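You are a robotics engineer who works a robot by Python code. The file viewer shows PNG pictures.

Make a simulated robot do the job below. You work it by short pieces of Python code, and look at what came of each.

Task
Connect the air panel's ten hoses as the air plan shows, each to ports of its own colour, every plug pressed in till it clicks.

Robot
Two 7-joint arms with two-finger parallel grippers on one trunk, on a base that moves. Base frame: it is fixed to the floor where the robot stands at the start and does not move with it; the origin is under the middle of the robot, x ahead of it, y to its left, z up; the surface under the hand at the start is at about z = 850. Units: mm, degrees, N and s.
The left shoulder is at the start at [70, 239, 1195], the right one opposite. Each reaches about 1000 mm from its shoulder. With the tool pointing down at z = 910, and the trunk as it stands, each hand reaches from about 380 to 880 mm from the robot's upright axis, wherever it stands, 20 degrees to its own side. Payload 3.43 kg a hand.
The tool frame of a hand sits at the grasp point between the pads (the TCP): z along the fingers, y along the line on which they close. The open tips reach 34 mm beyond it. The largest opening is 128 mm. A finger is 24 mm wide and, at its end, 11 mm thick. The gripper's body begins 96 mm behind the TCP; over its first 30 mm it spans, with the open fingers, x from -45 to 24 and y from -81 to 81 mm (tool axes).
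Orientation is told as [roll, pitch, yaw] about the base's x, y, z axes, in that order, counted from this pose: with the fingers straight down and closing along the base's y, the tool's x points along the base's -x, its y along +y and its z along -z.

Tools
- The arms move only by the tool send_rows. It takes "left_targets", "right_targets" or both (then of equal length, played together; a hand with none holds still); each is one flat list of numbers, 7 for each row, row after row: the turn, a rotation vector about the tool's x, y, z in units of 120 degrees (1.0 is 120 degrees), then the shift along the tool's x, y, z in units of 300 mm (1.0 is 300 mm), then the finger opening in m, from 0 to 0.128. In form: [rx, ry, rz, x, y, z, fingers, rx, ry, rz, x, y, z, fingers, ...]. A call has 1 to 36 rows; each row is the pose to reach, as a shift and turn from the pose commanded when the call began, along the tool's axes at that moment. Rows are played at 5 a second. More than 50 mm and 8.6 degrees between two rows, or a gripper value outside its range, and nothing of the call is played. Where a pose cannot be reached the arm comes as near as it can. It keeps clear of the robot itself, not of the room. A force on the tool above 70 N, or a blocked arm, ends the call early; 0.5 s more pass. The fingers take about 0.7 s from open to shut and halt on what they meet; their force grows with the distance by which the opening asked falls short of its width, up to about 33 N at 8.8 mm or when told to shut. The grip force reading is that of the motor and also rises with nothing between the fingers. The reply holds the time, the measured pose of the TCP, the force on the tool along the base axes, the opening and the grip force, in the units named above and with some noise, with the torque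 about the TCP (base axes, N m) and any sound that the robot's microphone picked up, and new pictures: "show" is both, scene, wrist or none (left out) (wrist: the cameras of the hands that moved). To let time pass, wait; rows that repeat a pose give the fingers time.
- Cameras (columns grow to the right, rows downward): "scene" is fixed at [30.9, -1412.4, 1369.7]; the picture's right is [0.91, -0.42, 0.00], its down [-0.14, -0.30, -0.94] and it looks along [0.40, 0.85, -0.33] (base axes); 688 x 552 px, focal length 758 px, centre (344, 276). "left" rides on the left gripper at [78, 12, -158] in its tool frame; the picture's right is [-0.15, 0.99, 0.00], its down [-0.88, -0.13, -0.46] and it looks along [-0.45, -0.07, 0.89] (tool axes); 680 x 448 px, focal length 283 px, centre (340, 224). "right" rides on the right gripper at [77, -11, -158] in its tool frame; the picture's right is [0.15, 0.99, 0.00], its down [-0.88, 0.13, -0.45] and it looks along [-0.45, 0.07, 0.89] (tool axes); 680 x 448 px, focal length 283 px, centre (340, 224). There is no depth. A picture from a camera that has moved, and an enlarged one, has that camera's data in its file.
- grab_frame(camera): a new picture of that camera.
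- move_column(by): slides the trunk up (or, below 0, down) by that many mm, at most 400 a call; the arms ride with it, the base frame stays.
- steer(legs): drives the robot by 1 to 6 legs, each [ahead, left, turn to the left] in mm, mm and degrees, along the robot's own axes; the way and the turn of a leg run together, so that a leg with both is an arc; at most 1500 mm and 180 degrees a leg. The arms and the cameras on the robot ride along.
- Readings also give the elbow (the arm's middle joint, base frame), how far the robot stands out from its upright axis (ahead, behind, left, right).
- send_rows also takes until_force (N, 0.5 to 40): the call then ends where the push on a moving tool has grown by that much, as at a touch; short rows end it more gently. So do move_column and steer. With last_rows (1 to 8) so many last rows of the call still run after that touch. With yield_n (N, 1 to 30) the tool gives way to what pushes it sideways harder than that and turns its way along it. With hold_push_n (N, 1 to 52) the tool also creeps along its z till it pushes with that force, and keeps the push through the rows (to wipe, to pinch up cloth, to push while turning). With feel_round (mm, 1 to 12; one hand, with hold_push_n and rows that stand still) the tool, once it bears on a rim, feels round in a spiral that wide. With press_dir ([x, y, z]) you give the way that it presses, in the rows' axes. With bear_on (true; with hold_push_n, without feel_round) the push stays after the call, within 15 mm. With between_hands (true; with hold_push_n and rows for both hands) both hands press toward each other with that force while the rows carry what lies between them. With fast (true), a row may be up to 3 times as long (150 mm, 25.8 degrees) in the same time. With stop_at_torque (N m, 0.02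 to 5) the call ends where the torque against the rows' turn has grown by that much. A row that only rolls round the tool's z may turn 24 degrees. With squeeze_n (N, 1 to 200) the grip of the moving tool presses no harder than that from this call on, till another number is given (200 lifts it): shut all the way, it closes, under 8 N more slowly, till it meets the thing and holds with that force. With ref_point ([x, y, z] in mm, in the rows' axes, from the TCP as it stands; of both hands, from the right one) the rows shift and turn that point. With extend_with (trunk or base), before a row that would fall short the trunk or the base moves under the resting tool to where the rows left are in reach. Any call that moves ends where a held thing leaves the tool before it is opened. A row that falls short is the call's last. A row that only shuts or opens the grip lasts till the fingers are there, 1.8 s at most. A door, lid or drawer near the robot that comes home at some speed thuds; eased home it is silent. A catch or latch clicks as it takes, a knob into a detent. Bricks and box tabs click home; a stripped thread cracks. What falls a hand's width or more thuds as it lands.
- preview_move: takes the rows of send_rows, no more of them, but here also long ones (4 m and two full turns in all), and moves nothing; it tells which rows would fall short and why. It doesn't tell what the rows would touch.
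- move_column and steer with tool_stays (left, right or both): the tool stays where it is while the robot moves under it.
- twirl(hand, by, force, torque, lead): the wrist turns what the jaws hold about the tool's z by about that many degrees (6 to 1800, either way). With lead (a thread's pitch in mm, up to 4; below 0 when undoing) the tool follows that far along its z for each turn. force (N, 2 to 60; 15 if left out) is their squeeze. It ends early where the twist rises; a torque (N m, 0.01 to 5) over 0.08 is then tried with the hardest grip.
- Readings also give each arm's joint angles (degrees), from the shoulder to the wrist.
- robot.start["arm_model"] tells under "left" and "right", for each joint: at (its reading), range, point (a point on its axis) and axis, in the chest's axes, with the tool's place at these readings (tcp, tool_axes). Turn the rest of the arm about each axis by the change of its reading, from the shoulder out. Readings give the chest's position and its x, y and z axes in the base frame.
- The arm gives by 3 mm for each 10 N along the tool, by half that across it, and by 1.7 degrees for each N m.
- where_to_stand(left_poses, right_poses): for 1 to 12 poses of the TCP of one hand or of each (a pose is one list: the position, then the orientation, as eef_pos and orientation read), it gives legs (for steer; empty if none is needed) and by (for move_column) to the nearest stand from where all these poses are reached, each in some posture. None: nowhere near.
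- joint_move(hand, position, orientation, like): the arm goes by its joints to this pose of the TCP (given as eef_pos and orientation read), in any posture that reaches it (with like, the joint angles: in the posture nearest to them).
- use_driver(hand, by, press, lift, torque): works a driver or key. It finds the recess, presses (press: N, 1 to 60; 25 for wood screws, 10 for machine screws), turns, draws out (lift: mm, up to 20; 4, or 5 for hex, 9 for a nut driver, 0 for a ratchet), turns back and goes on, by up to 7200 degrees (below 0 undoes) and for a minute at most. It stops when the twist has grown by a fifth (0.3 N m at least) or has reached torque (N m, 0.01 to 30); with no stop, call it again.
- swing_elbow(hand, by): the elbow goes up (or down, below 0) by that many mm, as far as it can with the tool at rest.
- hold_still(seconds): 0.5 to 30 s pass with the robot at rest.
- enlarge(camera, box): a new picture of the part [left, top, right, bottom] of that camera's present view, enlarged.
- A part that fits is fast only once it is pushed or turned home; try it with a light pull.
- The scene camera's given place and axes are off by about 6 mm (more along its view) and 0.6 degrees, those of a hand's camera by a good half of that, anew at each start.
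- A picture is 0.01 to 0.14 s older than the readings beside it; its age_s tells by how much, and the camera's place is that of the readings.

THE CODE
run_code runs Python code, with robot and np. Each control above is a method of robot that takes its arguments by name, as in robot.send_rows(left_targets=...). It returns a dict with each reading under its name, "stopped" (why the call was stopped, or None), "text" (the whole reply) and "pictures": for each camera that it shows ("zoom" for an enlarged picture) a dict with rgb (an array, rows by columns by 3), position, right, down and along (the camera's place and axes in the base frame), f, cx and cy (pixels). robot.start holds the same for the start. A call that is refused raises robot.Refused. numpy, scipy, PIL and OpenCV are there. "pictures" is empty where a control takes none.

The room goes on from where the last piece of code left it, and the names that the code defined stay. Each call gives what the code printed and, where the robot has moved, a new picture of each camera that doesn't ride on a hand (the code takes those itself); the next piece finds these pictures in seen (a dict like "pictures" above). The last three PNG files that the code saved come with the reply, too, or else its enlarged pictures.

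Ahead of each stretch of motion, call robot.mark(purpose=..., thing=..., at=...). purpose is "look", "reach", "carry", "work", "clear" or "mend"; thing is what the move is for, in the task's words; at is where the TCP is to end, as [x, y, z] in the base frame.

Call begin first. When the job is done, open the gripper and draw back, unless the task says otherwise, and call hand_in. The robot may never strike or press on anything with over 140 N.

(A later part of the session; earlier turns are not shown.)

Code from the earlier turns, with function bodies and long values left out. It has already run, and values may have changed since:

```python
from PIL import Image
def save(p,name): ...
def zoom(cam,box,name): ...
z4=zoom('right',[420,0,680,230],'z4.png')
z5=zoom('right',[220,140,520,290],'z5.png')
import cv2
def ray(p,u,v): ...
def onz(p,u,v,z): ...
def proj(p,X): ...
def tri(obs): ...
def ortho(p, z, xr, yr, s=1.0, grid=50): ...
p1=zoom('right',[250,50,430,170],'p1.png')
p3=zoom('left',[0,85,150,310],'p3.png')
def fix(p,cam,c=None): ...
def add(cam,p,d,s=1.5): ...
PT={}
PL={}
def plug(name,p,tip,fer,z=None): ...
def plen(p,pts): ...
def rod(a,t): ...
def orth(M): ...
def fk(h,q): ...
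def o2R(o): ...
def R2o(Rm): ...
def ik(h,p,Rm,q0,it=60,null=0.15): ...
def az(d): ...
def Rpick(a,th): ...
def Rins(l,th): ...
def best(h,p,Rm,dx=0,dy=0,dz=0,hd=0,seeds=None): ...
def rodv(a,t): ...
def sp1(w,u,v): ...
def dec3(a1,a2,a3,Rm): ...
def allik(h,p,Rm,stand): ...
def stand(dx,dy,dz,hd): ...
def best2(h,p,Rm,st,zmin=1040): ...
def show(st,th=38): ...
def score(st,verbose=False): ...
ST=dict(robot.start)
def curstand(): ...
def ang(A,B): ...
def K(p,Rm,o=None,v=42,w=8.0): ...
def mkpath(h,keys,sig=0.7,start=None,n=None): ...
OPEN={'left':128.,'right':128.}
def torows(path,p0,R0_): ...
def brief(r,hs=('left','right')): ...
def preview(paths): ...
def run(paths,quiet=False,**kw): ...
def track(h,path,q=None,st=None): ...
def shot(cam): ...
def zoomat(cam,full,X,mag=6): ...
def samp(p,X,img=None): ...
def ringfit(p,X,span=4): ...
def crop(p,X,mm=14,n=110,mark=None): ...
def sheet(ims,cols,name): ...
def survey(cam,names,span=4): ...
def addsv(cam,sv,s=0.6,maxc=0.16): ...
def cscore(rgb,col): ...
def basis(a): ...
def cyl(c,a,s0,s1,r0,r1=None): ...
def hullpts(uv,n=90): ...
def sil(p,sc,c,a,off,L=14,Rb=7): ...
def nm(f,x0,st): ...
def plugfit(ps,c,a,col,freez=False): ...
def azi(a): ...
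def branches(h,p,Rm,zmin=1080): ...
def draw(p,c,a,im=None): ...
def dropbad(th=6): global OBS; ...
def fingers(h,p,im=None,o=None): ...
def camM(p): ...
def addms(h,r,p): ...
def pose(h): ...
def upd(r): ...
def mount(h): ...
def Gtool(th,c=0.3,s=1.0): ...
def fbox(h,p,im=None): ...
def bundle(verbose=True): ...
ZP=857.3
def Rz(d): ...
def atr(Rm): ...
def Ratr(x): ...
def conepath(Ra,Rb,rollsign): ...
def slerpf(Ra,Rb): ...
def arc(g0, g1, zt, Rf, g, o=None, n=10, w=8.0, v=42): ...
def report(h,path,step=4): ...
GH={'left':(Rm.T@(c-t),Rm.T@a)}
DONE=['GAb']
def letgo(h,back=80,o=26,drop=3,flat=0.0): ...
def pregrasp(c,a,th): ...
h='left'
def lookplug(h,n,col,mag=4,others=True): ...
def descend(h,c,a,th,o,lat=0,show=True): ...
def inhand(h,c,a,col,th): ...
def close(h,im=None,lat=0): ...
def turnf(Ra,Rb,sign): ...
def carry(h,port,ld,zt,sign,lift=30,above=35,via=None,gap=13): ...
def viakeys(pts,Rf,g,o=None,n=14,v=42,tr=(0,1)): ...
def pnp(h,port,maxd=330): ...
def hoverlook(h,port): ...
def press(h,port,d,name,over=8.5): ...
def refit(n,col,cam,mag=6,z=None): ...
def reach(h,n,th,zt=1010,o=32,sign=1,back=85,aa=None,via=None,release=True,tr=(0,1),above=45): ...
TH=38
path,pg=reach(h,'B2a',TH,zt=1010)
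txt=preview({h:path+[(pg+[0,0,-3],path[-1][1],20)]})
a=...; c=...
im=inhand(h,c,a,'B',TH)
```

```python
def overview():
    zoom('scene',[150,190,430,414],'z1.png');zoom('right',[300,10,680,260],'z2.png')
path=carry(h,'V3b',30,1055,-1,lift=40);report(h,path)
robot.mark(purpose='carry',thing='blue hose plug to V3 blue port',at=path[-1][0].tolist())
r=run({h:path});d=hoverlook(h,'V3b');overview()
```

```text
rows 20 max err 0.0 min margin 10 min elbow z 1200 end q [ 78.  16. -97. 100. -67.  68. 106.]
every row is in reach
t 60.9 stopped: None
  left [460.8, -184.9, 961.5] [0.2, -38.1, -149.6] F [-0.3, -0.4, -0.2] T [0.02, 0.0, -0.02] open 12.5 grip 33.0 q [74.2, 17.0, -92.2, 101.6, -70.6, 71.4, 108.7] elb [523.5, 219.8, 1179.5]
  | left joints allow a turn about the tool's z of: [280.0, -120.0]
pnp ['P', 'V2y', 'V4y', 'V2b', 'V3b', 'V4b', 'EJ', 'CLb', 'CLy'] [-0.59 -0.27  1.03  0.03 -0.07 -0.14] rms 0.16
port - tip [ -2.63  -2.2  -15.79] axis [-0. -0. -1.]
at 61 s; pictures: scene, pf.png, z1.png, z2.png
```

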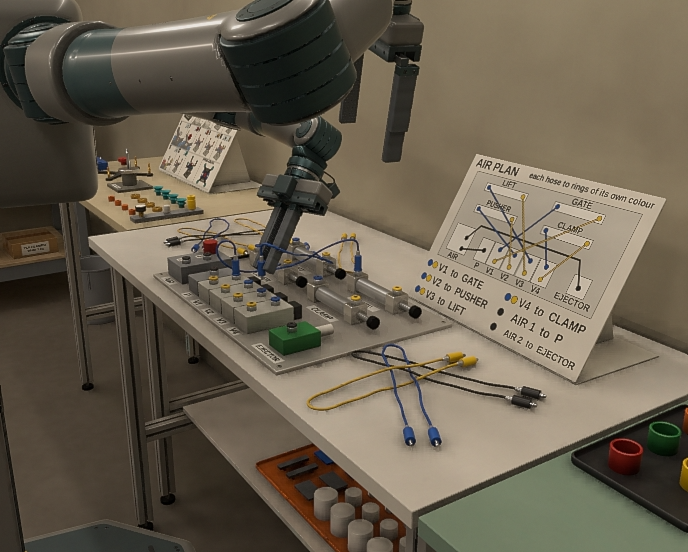

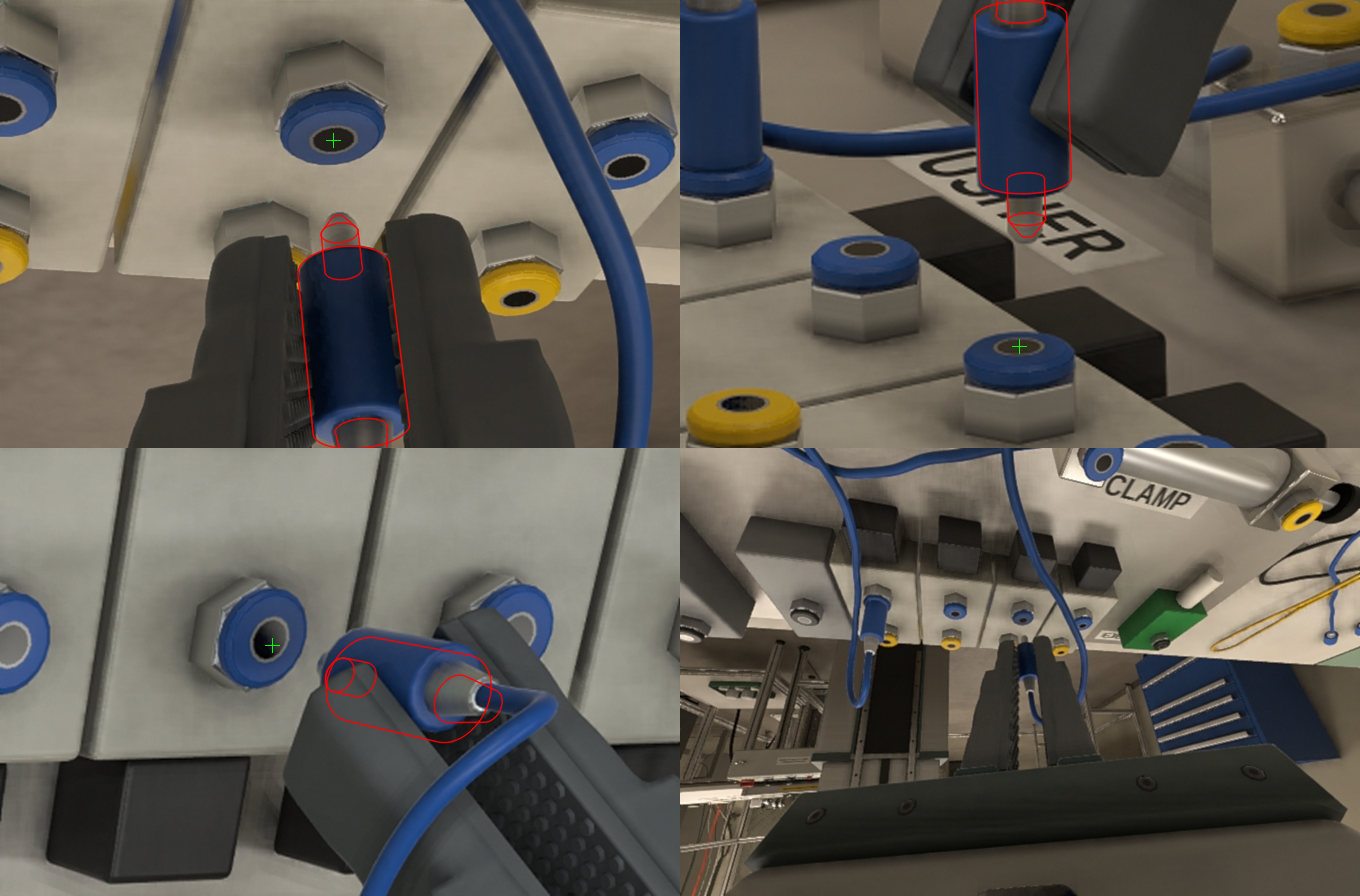

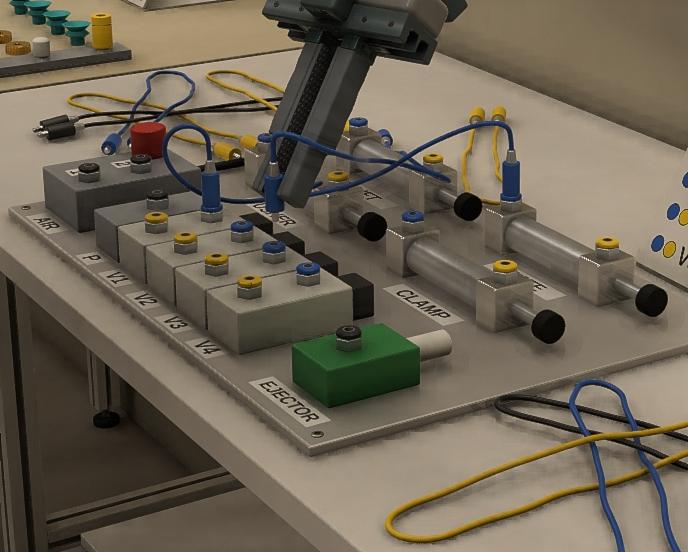

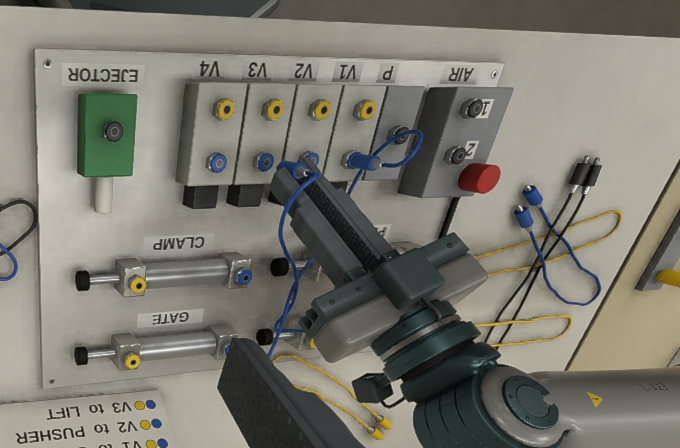

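```python
press(h,'V3b',d,'blue hose plug into V3 blue port',over=7.5)
zoom('scene',[270,215,390,311],'z1.png');save(shot('left'),'l.png')
```

```text
press: stopped None sank 25.8 of 25.3 F [2.0, 3.4, 16.7] ['heard: snap']
pull: F [1.5, 0.2, -5.9] rose 0.8 []
at 64 s; pictures: scene, pf.png, z1.png, l.png
```

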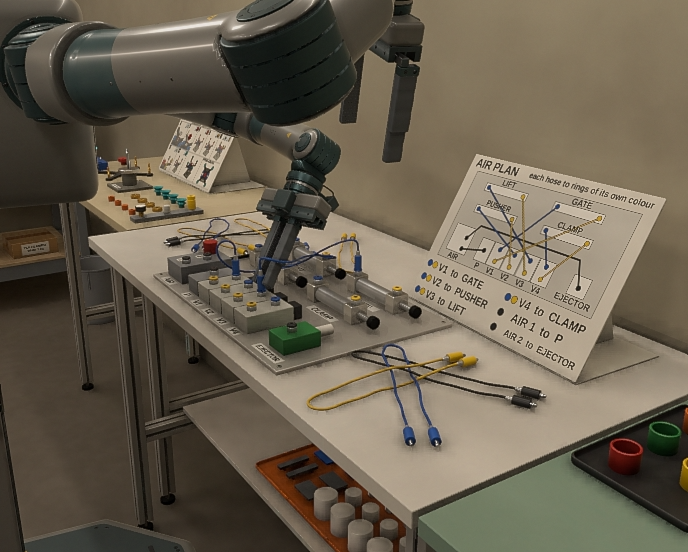

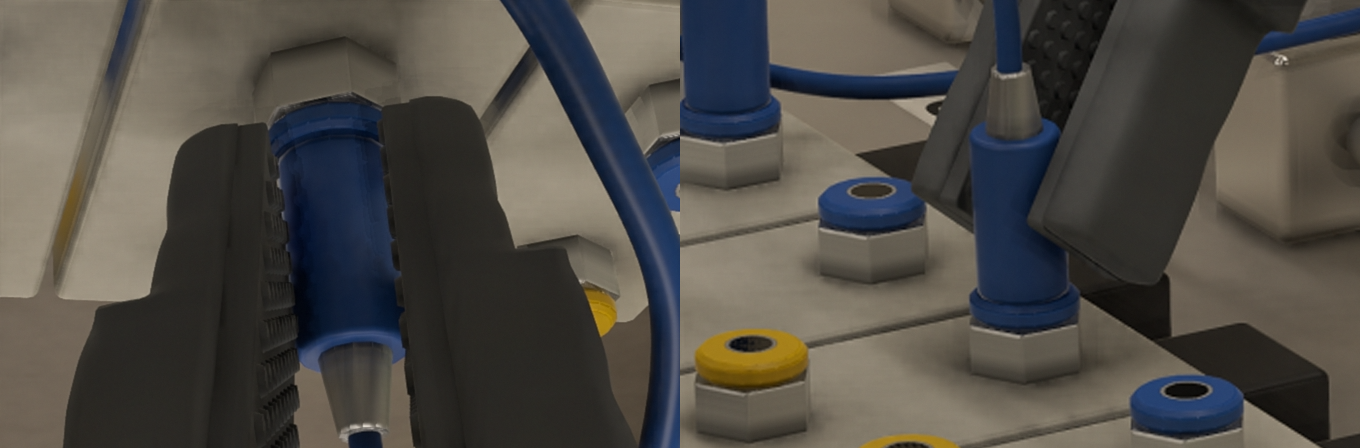

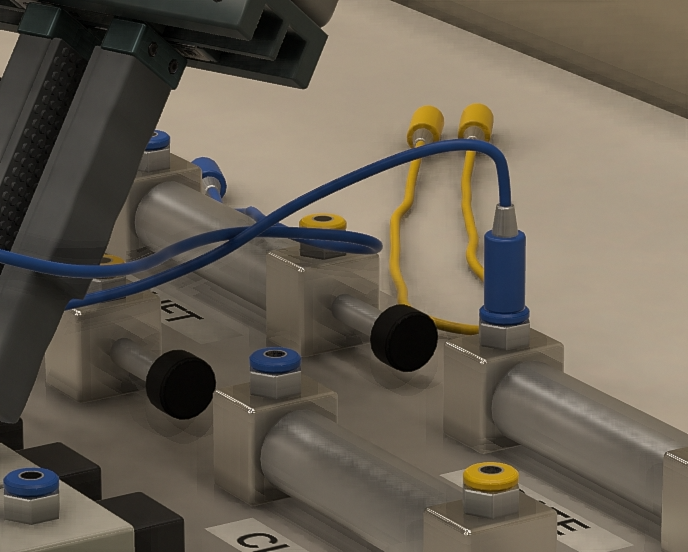

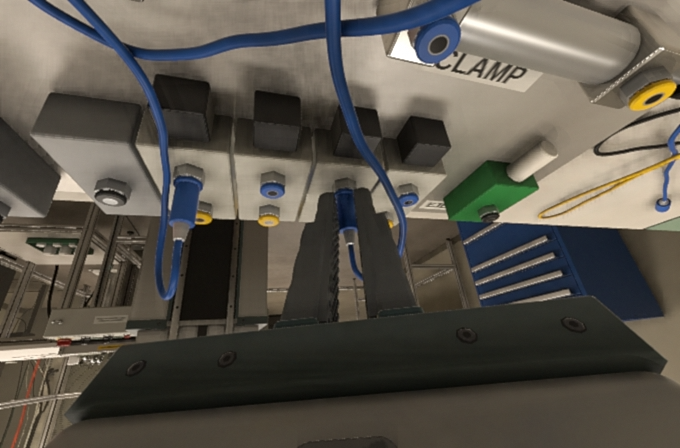

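```python
z=fix(zoom('scene',[270,215,390,311],'z1.png'),'scene')
for zz in (857.3,863.3): print(onz(z,208,176,zz),onz(z,214,190,zz))
c=onz(z,208,176,ZP)
v=fix(zoomat('scene',shot('scene'),c,14),'scene');save(v,'z1.png')
v2=fix(zoomat('right',shot('right'),c,5),'right');save(v2,'z2.png')
print('panel corner',onz(fix(p1,'right'),655,447,856),onz(fix(z5,'right'),458,135,856),onz(fix(z5,'right'),100,138,856))
```

```text
[665.8  144.89 857.3 ] [660.7  126.25 857.3 ]
[658.35 126.68 863.3 ] [653.32 108.26 863.3 ]
panel corner [635.48 139.5  856.  ] [646.28 138.45 856.  ] [ 686.17 -129.42  856.  ]
at 64 s; pictures: z1.png, z2.png
```

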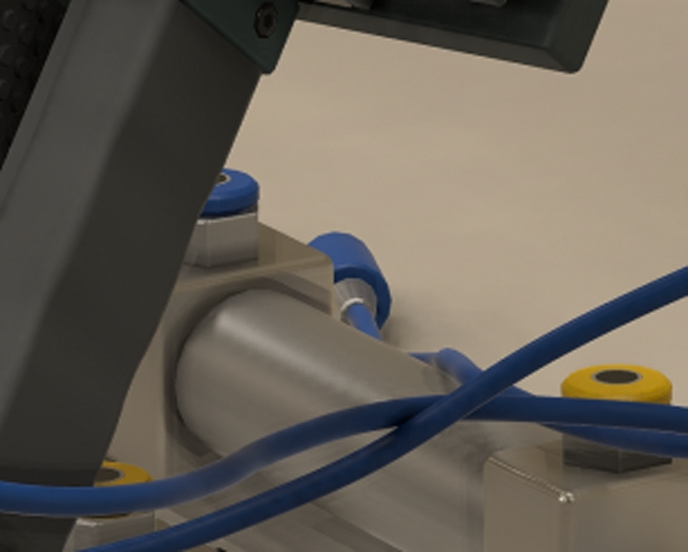

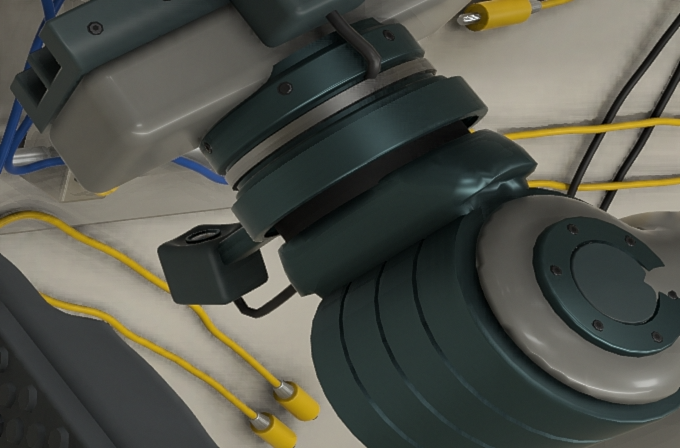

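```python
PL['B2b']=(np.array([666,145,ZP]),az(84));TH=45
path,pg=reach(h,'B2b',TH,zt=1015,o=36)
txt=preview({h:path+[(pg+[0,0,-3],path[-1][1],20)]});print(txt,len(path))
if txt.startswith('every'):
    robot.mark(purpose='reach',thing='second plug of the V3 blue hose',at=pg.tolist())
    r=run({h:path});c,a=lookplug(h,'B2b','B');overview()
```

```text
every row is in reach 21
t 68.9 stopped: None
  left [663.0, 113.2, 909.2] [-0.7, 44.4, -96.7] F [-0.4, -0.3, 0.2] T [0.05, -0.04, 0.0] open 35.3 grip 0.0 q [89.6, 14.6, -125.1, 89.7, -104.6, 96.9, 162.8] elb [541.5, 208.0, 1272.1]
  | left joints allow a turn about the tool's z of: [330.0, -10.0]
B2b was [666.  145.  857.3] 84.0 now [664.82 141.79 857.3 ] 73.7 score 0.61
at 69 s; pictures: scene, pf.png, z1.png, z2.png
```

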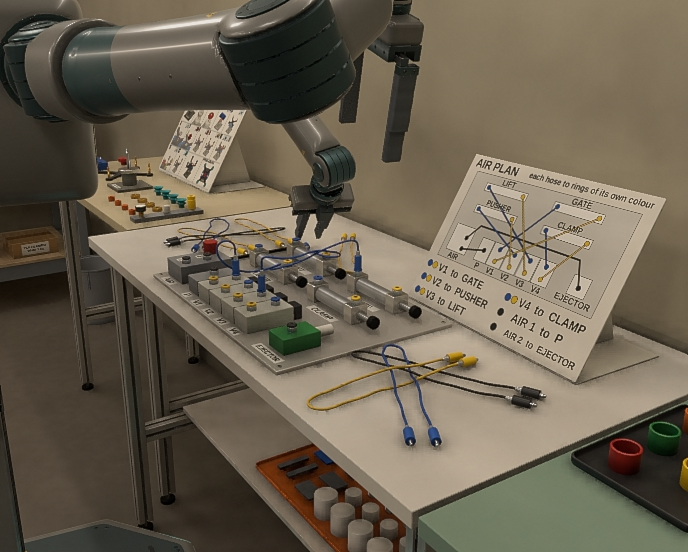

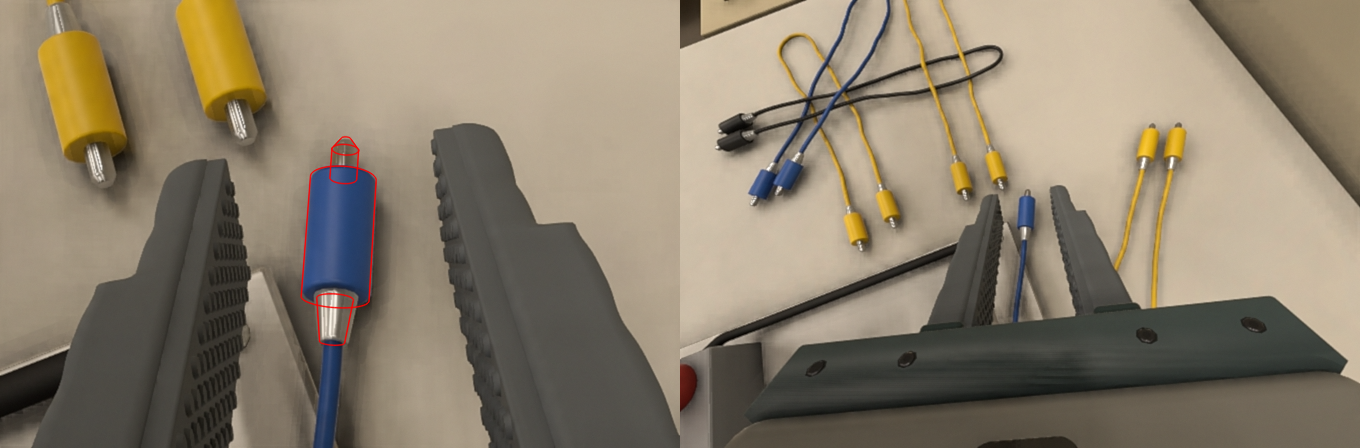

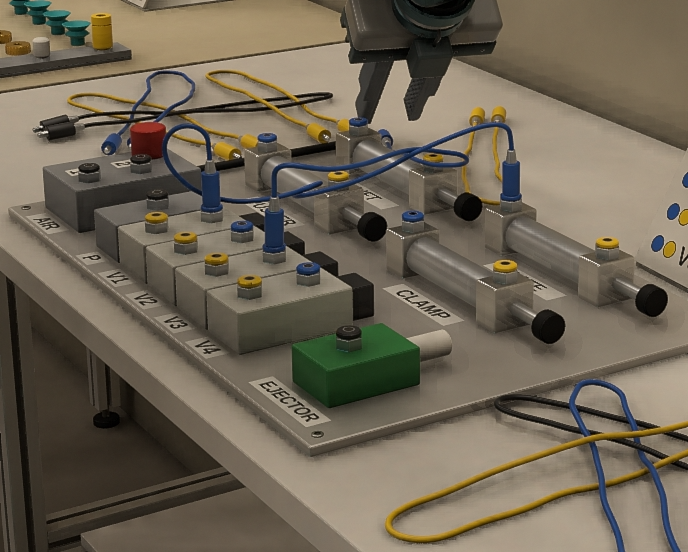

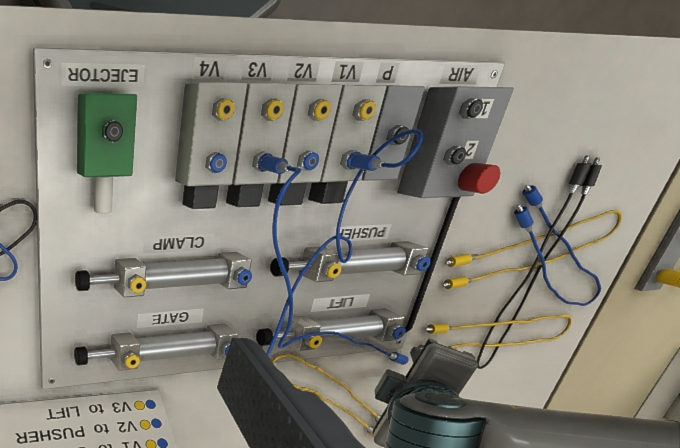

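```python
v=fix(zoomat(h,shot(h),c,4),h);print('corner',onz(v,258,271,856))
descend(h,c+a*1.5,a,TH,20,lat=0.5)
im=inhand(h,c,a,'B',TH);close(h,im)
```

```text
corner [646.28 136.07 856.  ]
down: stopped [-0.88  0.04 -1.63] F [0.8, 0.1, 0.2] C1 z 849.1
in tool [-7.83  0.32 28.62] [ 0.71 -0.01  0.71] score 0.7
closed 12.7 32.9 [1.0, 0.3, 0.6]
at 73 s; pictures: scene, pf.png
```

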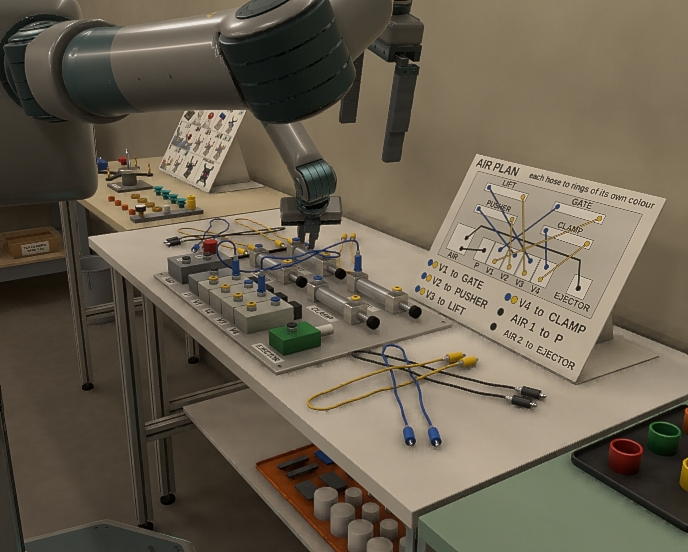

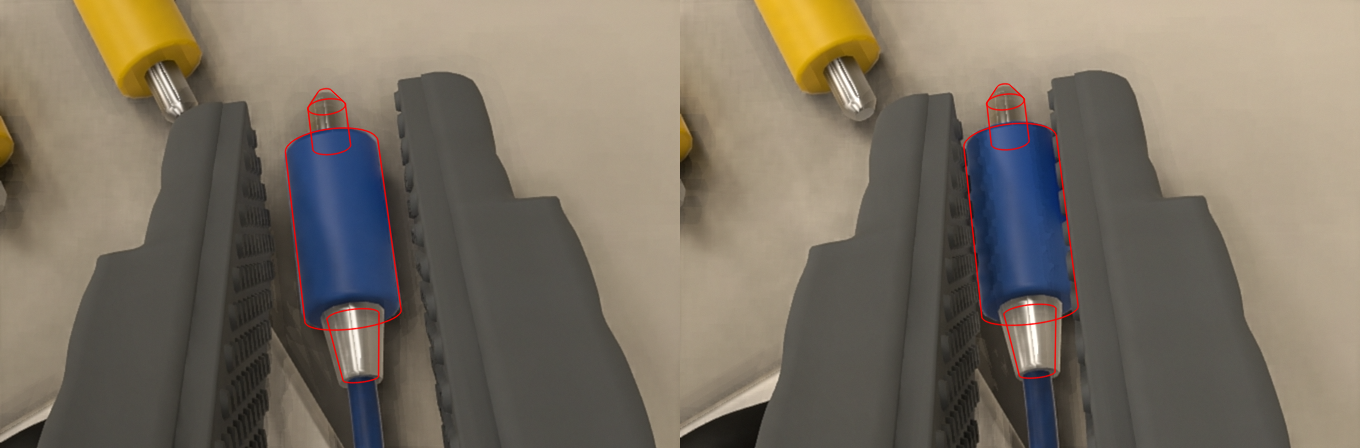

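```python
path=carry(h,'LIb',70,975,-1,lift=45,above=22);report(h,path)
robot.mark(purpose='carry',thing='blue hose plug to LIFT blue port',at=path[-1][0].tolist())
r=run({h:path});d=hoverlook(h,'LIb')
```

```text
rows 17 max err 0.0 min margin 14 min elbow z 1191 end q [ 68.  50. -84.  89. -58.  69.  96.]
every row is in reach
t 77.2 stopped: None
  left [617.6, 90.5, 955.0] [0.2, -45.0, -110.1] F [0.3, -0.1, -0.3] T [0.02, -0.06, 0.0] open 12.7 grip 33.5 q [72.1, 50.6, -89.9, 90.2, -55.2, 65.2, 95.0] elb [403.1, 439.3, 1208.9]
  | left joints allow a turn about the tool's z of: [270.0, -110.0]
pnp ['V2b', 'LIb', 'CLb'] [-3.22 -6.47 -0.84  0.07 -0.08  0.44] rms 1.45
port - tip [ -3.2   -6.57 -15.9 ] axis [ 0. -0. -1.]
at 77 s; pictures: scene, pf.png
```

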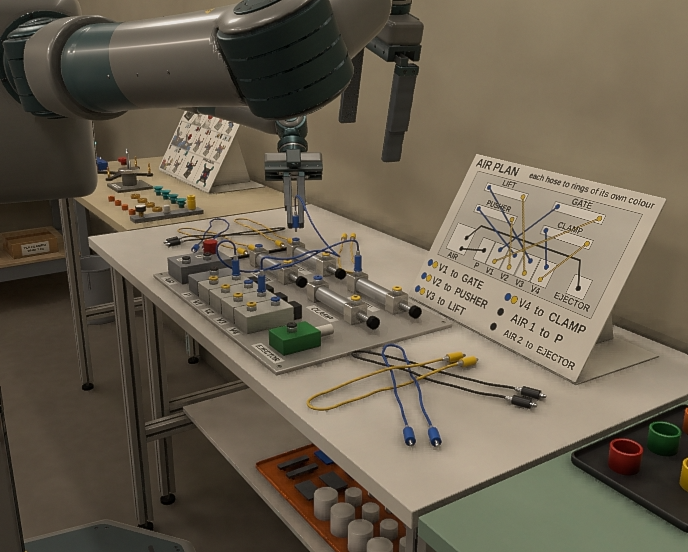

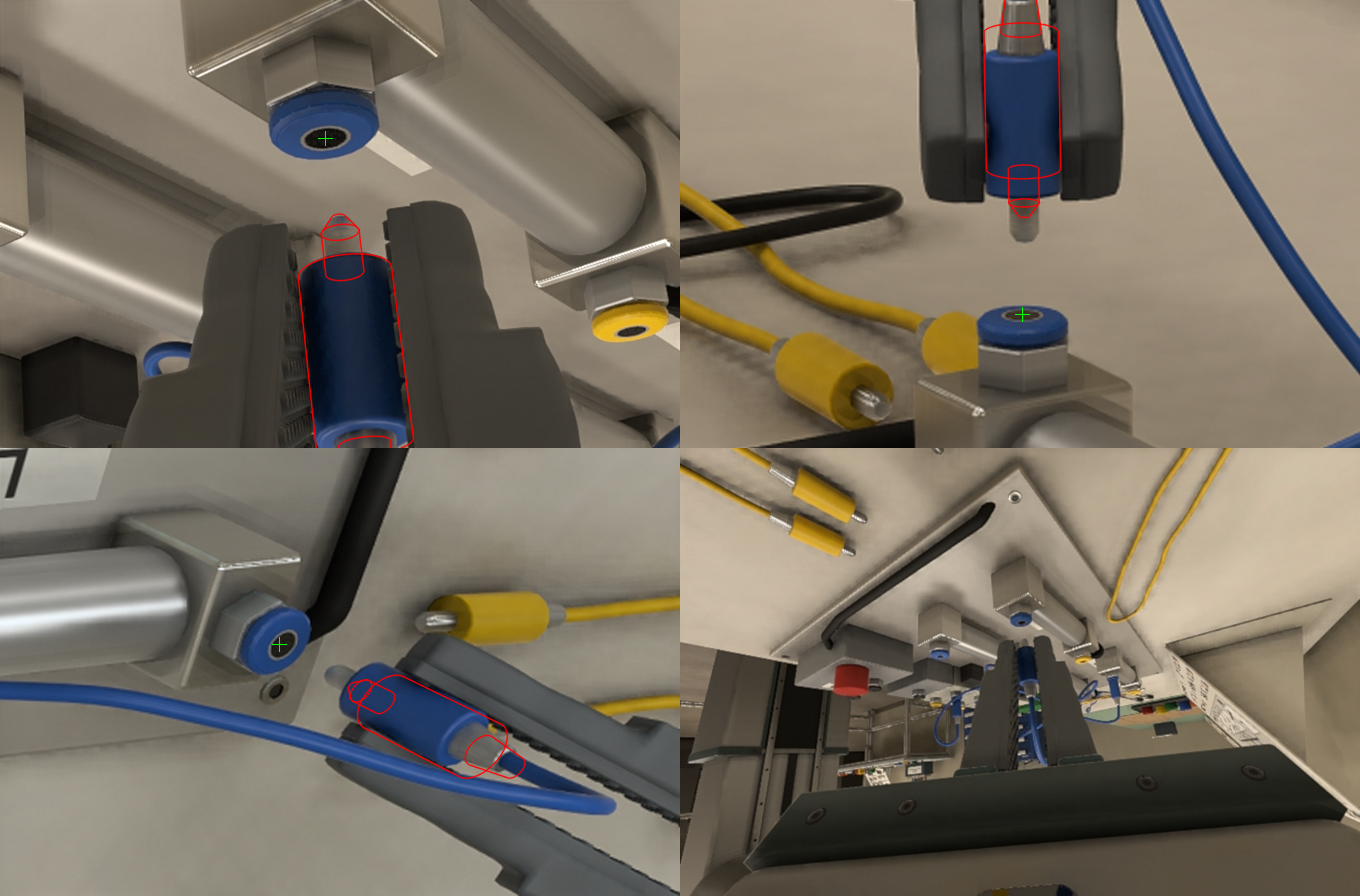

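```python
HV={}
def hoverviews(h,port):
    t,Rm=pose(h);g,at=GH[h];tip=t+Rm@(g+at*23);oh='left' if h=='right' else 'right';HV.clear()
    for cam,m in ((h,5),('scene',12),(oh,10)):
        full=shot(cam);v=fix(zoomat(cam,full,(tip+PT[port])/2+[0,0,8],m),cam);y0=(v['rgb'].shape[0]-448)//2
        v['rgb']=v['rgb'][y0:y0+448,:680].copy();v['cy']-=y0
        X,cst=ringfit(v,PT[port],3);u=X-v['position'];u/=np.linalg.norm(u);e=X-PT[port];e-=u*(e@u)
        ok=cst<(0.17 if port in('A1','A2','P','EJ') else 0.1) and np.linalg.norm(e)<(5 if cam==h else 2.5)
        print(' ring',cam,round(cst,3),e,'ok' if ok else 'BAD')
        if ok: v['position']=v['position']-e
        HV[cam]=(v,ok,e if ok else 0*e,u)
def hovershow(h,port,c,a):
    ims=[]
    for cam,(v,ok,e,u) in HV.items():
        im=draw(v,c,a);cv2.drawMarker(im,tuple(np.round(proj(v,PT[port])-.5).astype(int).tolist()),(0,255,0),cv2.MARKER_CROSS,14,1);ims.append(im)
    sheet(ims+[shot(h)['rgb']],2,'pf.png')
def hoverlook(h,port,use=None):
    hoverviews(h,port);t,Rm=pose(h);g,at=GH[h];v,ok,e,u=HV[h];c=t+Rm@g-e;a=Rm@at;col={'b':'B','y':'Y'}.get(port[-1],'K')
    u=c+a*20-v['position'];u/=np.linalg.norm(u);lam=np.arange(-5,5.01,0.25);tot=0
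    for cam,(v,ok,e_,u_) in HV.items():
        if cam==h or (use and cam not in use): continue
        sc=cscore(v['rgb'],col);s=np.array([sil(v,sc,c+x*u,a,0.9) for x in lam]);print(' depth',cam,lam[np.argmax(s)],'score',round(s.max(),2),round(s.min(),2));tot=tot+s*(1 if ok else 0.5)
    x=lam[np.argmax(tot-0.002*lam**2)];c=c+x*u;d=PT[port]-(c+a*23);print('lambda',x,'port - tip',d,'axis',a);hovershow(h,port,c,a);HV['c']=None;HV.pop('c');return d
def tipfix(h,port,**px):
    X,e=tri([(HV[cam][0],*uv) for cam,uv in px.items()]);d=PT[port]-X;print('tip by hand',e,'port - tip',d);return d
d=hoverlook(h,'LIb')
```

```text
ring left 0.012 [-0.97 -0.9   2.3 ] ok
 ring scene 0.069 [-0.05 -0.   -0.08] ok
 ring right 0.013 [-0.07  0.48  0.56] ok
 depth scene -1.5 score 0.79 0.5
 depth right -1.0 score 0.75 0.3
lambda -1.25 port - tip [ -1.38  -2.06 -13.27] axis [ 0. -0. -1.]
at 77 s; pictures: pf.png
```

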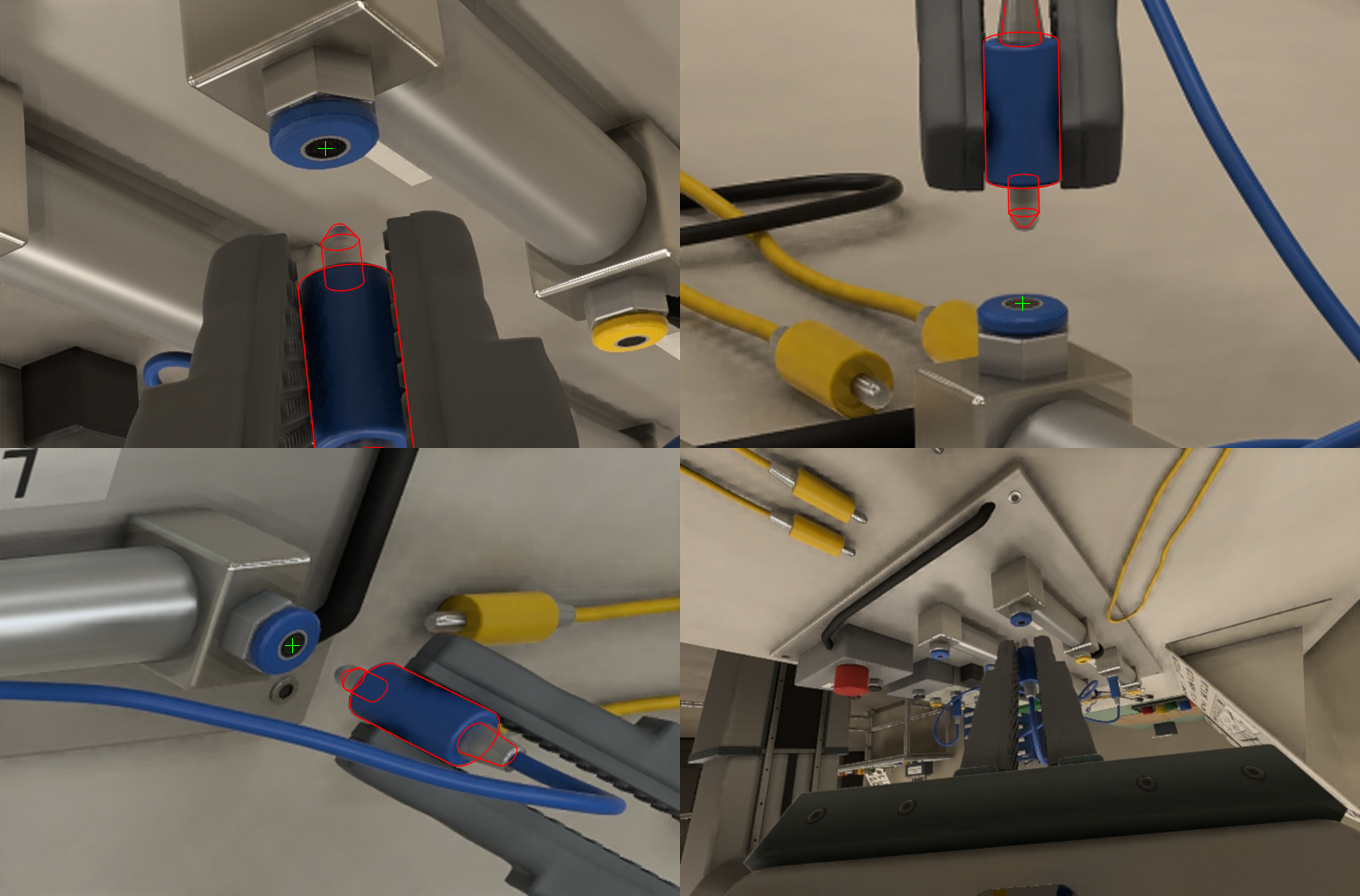

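```python
press(h,'LIb',d,'blue hose plug into LIFT blue port',over=7.5);overview()
```

```text
press: stopped stopped in row 10 (left hand): the force on the tool changed by as much as was asked; the commanded pose now lies on the row's line, as far along as the tool got sank 17.5 of 22.8 F [-2.1, 3.5, 1.1] []
at 80 s; pictures: scene, pf.png, z1.png, z2.png
```

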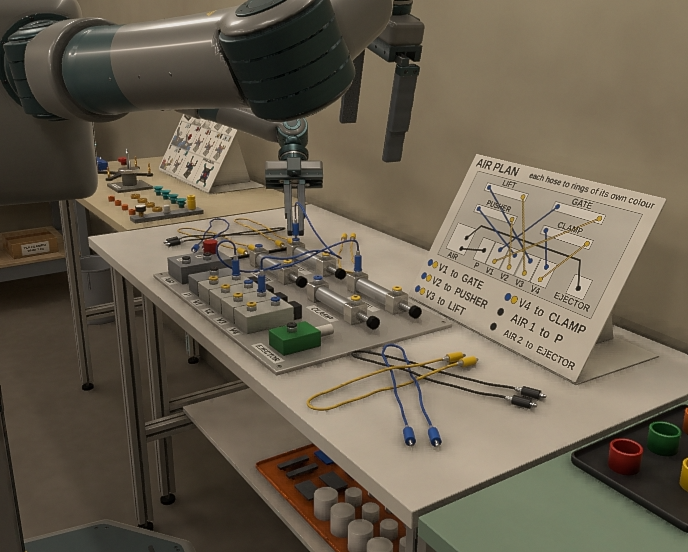

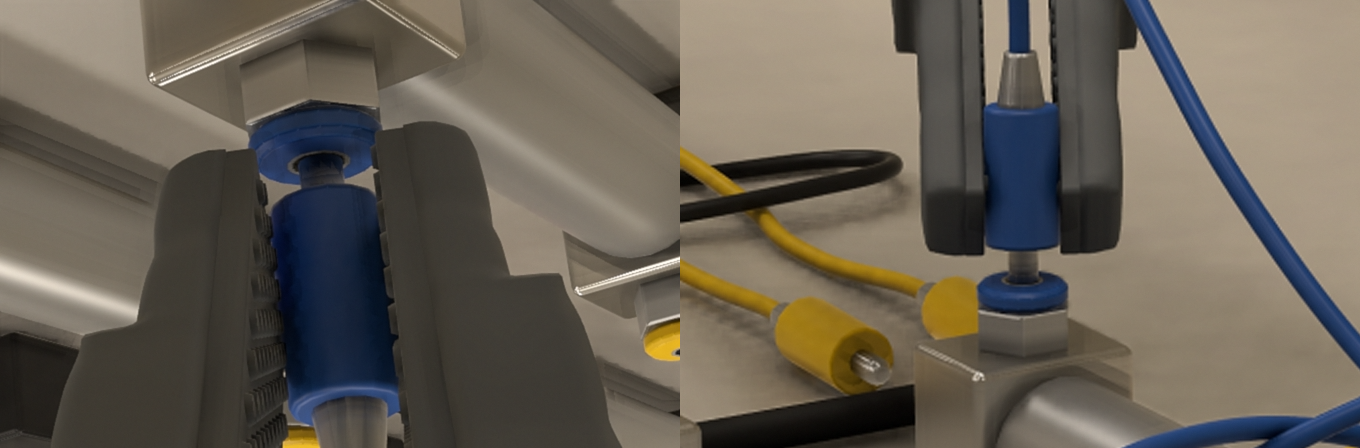

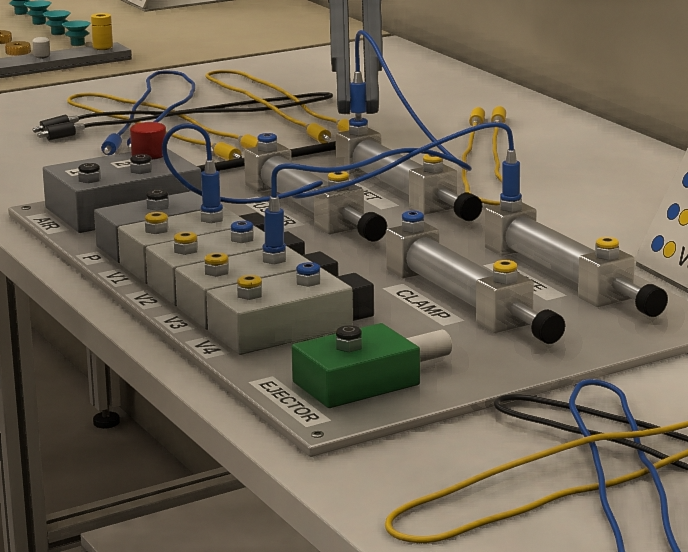

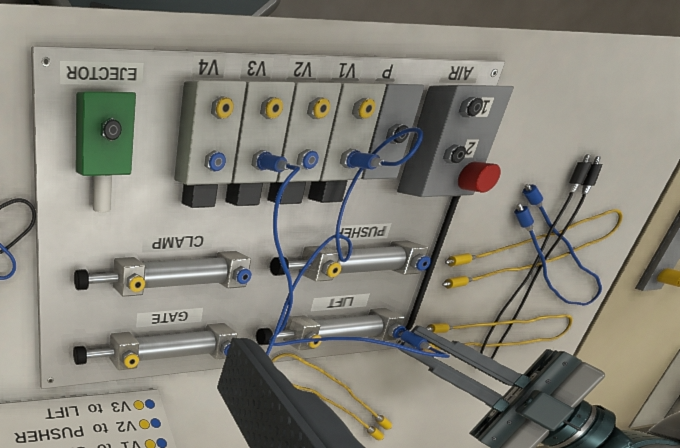

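```python
def fit3(h,port,col,c0=None,use=None):
    hoverviews(h,port);t,Rm=pose(h);g,at=GH[h];c=t+Rm@g-HV[h][2] if c0 is None else c0;a=Rm@at
    vs=[HV[k][0] for k in HV if use is None or k in use];scs=[cscore(v['rgb'],col) for v in vs]
    def mk(x): aa=a+[x[3]/30,x[4]/30,0];return c+x[:3],aa/np.linalg.norm(aa)
    x=np.zeros(5)
    for off in (1.5,0.7): x=nm(lambda x:-sum(sil(v,sc,*mk(x),off) for v,sc in zip(vs,scs))+0.0005*(x**2).sum(),x,np.ones(5)*off).x
    c2,a2=mk(x);print('shift',x[:3],'axis',a2,'was',a,'tip-port',c2+a2*23-PT[port],'in tool',Rm.T@(c2+HV[h][2]-t),Rm.T@a2,'theta',np.degrees(np.arctan2(*(Rm.T@a2)[[0,2]])))
    hovershow(h,port,c2,a2);return c2,a2
c2,a2=fit3(h,'LIb','B');print(ST['left_force'],ST['left_wrist_torque'],R2o(pose(h)[1]))
t,Rm=pose(h);g,at=GH[h];v=fix(zoomat(h,shot(h),t+Rm@g,5),h);Image.fromarray(draw(v,t+Rm@g,Rm@at)).save('z1.png')
```

```text
ring left 0.312 [-1.51 -0.08  1.52] BAD
 ring scene 0.295 [-0.15  0.02 -0.14] BAD
 ring right 0.41 [ 1.21 -0.37  0.01] BAD
shift [ 1.46 -0.4  -0.31] axis [ 0.05  0.11 -0.99] was [-0.   -0.01 -1.  ] tip-port [ 1.36  2.84 -2.32] in tool [-7.51  1.5  28.75] [0.79 0.01 0.61] theta 52.56625197162068
[-2.1, 3.5, 1.1] [0.19, 0.05, -0.1] [   0.34  -45.67 -110.58]
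at 80 s; pictures: pf.png, z1.png
```

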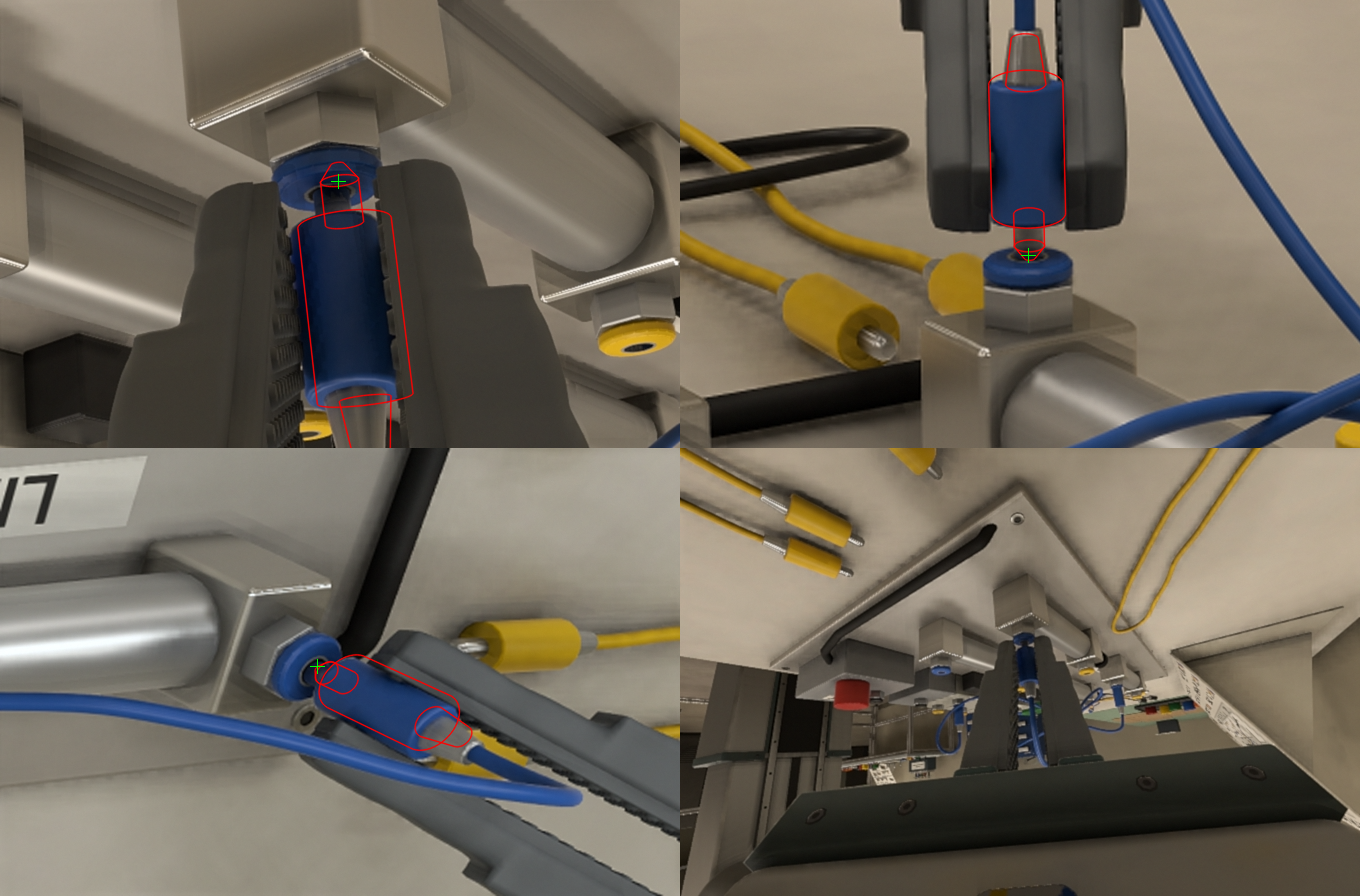

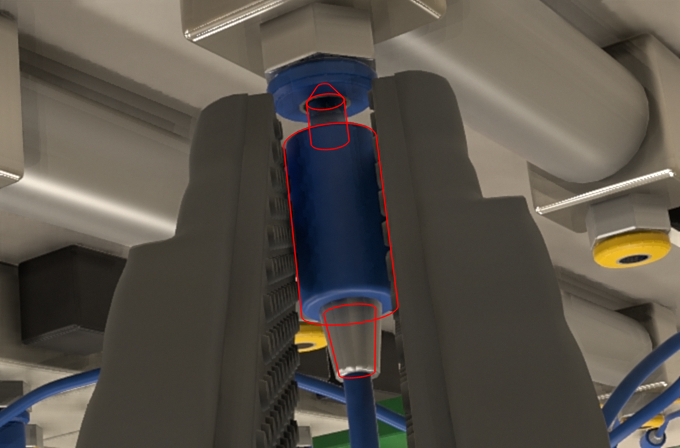

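```python
def heard(r): return [l for l in r['text'].split('\n') if l.startswith('heard')]
t,Rm=pose(h);F=np.array(ST[h+'_force']);dl=np.r_[F[:2]/3.0,0]
robot.mark(purpose='work',thing='blue hose plug into LIFT blue port',at=(t+dl+[0,0,-5.5]).tolist())
path=[(t+dl*min(1,k/1)+az(70)*0.06*z+[0,0,-z],Rm,0) for k,z in enumerate(np.arange(2,14.1,2),1)]
r=run({h:path},until_force=36);print(pose(h)[0]-t,heard(r))
def portpics(h,port):
    ims=[]
    for cam,m in ((h,6),('scene',12)):
        v=zoomat(cam,shot(cam),PT[port]+[0,0,10],m);y0=(v['rgb'].shape[0]-448)//2;ims.append(v['rgb'][y0:y0+448,:680])
    sheet(ims,2,'pf.png')
portpics(h,'LIb')
```

```text
t 81.6 stopped: None
  left [617.4, 90.8, 931.7] [0.5, -45.5, -110.4] F [-0.6, 2.2, 15.2] T [-0.23, 0.1, -0.02] open 12.7 grip 33.0 q [71.2, 49.7, -91.8, 88.1, -54.0, 63.8, 91.8] elb [405.5, 435.6, 1199.9]
  | left joints allow a turn about the tool's z of: [270.0, -110.0] | heard: snap
[ 0.24 -1.07 -5.38] ['heard: snap']
at 82 s; pictures: scene, pf.png
```

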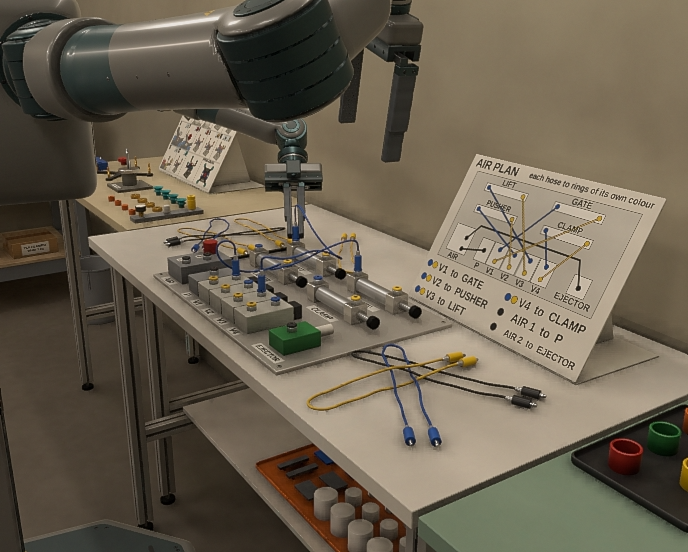

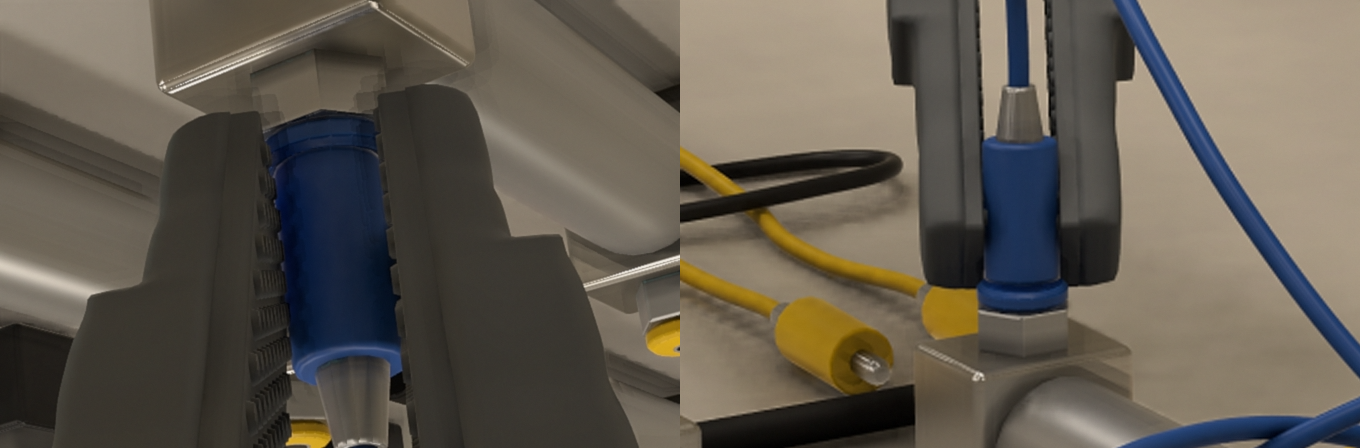

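```python
def pull(h,port,over):
    t1,Rm=pose(h);up=over+2.5
    r=run({h:[(t1+[0,0,z],Rm,0) for z in (up*.4,up*.8,up,up)]},quiet=True);print('pull: F',r[h+'_force'],'rose',round(pose(h)[0][2]-t1[2],1),heard(r));DONE.append(port)
def press(h,port,d,name,over=8.0):
    t,Rm=pose(h);gap=-d[2];dd=np.array([d[0],d[1],0]);seat=gap+9.5;l=-Rm[:,2]*[1,1,0];l/=np.linalg.norm(l)
    zs=list(np.linspace(0,gap-1,max(2,int(np.ceil((gap-1)/4.5)))+1)[1:])+list(np.linspace(gap-1,seat+over,9)[1:])
    path=[(t+dd*min(1,k/2)+l*0.06*max(0,z-gap-4)+[0,0,-z],Rm,0) for k,z in enumerate(zs,1)]
    robot.mark(purpose='work',thing=name,at=(t+dd+[0,0,-seat]).tolist())
    r=run({h:path},until_force=37,quiet=True);t1=pose(h)[0];hd=heard(r)
    print('press: stopped',r['stopped'],'sank',round(t[2]-t1[2],1),'of',round(seat,1),'F',r[h+'_force'],hd)
    ok=any('snap' in s or 'click' in s for s in hd)
    if ok and not r['stopped']: pull(h,port,seat+over-(t[2]-t1[2]))
    portpics(h,port);return ok
pull(h,'LIb',8.0)
for n in ('B1a','B1b'):
    c,a=PL[n];c,a,s=plugfit([fix(z4,'right'),fix(p3,'left')],np.r_[c[:2],ZP],a,'B');PL[n]=(c,a);print(n,c,azi(a),s)
TH=38;path,pg=reach(h,'B1b',TH,zt=1000,o=34,sign=1);report(h,path)
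print(atr(path[0][1]),atr(path[len(path)//2][1]),atr(path[-1][1]))
```

```text
pull: F [2.2, -2.4, -6.5] rose -1.1 []
B1a [429.07 232.55 857.3 ] -117.1 0.3253267705440521
B1b [455.24 235.21 857.3 ] -126.5 0.36293286085128784
rows 33 max err 0.0 min margin 25 min elbow z 1186 end q [  54.   66.  -78.   89.  -54.   86. -115.]
left hand would fall short: row 29, 30, 31, 32, 33 (row 29: joint 3, 7 at its end (1 is at the shoulder); short by 3.0 mm and 68.0 degrees; another posture of the arm reaches the last pose; with extend_with the robot looks for a place from which the rows are in reach)
[-109.53   44.65 -179.56] [-117.72   48.26  -92.47] [-126.49   52.      0.  ]
at 83 s; pictures: scene
```

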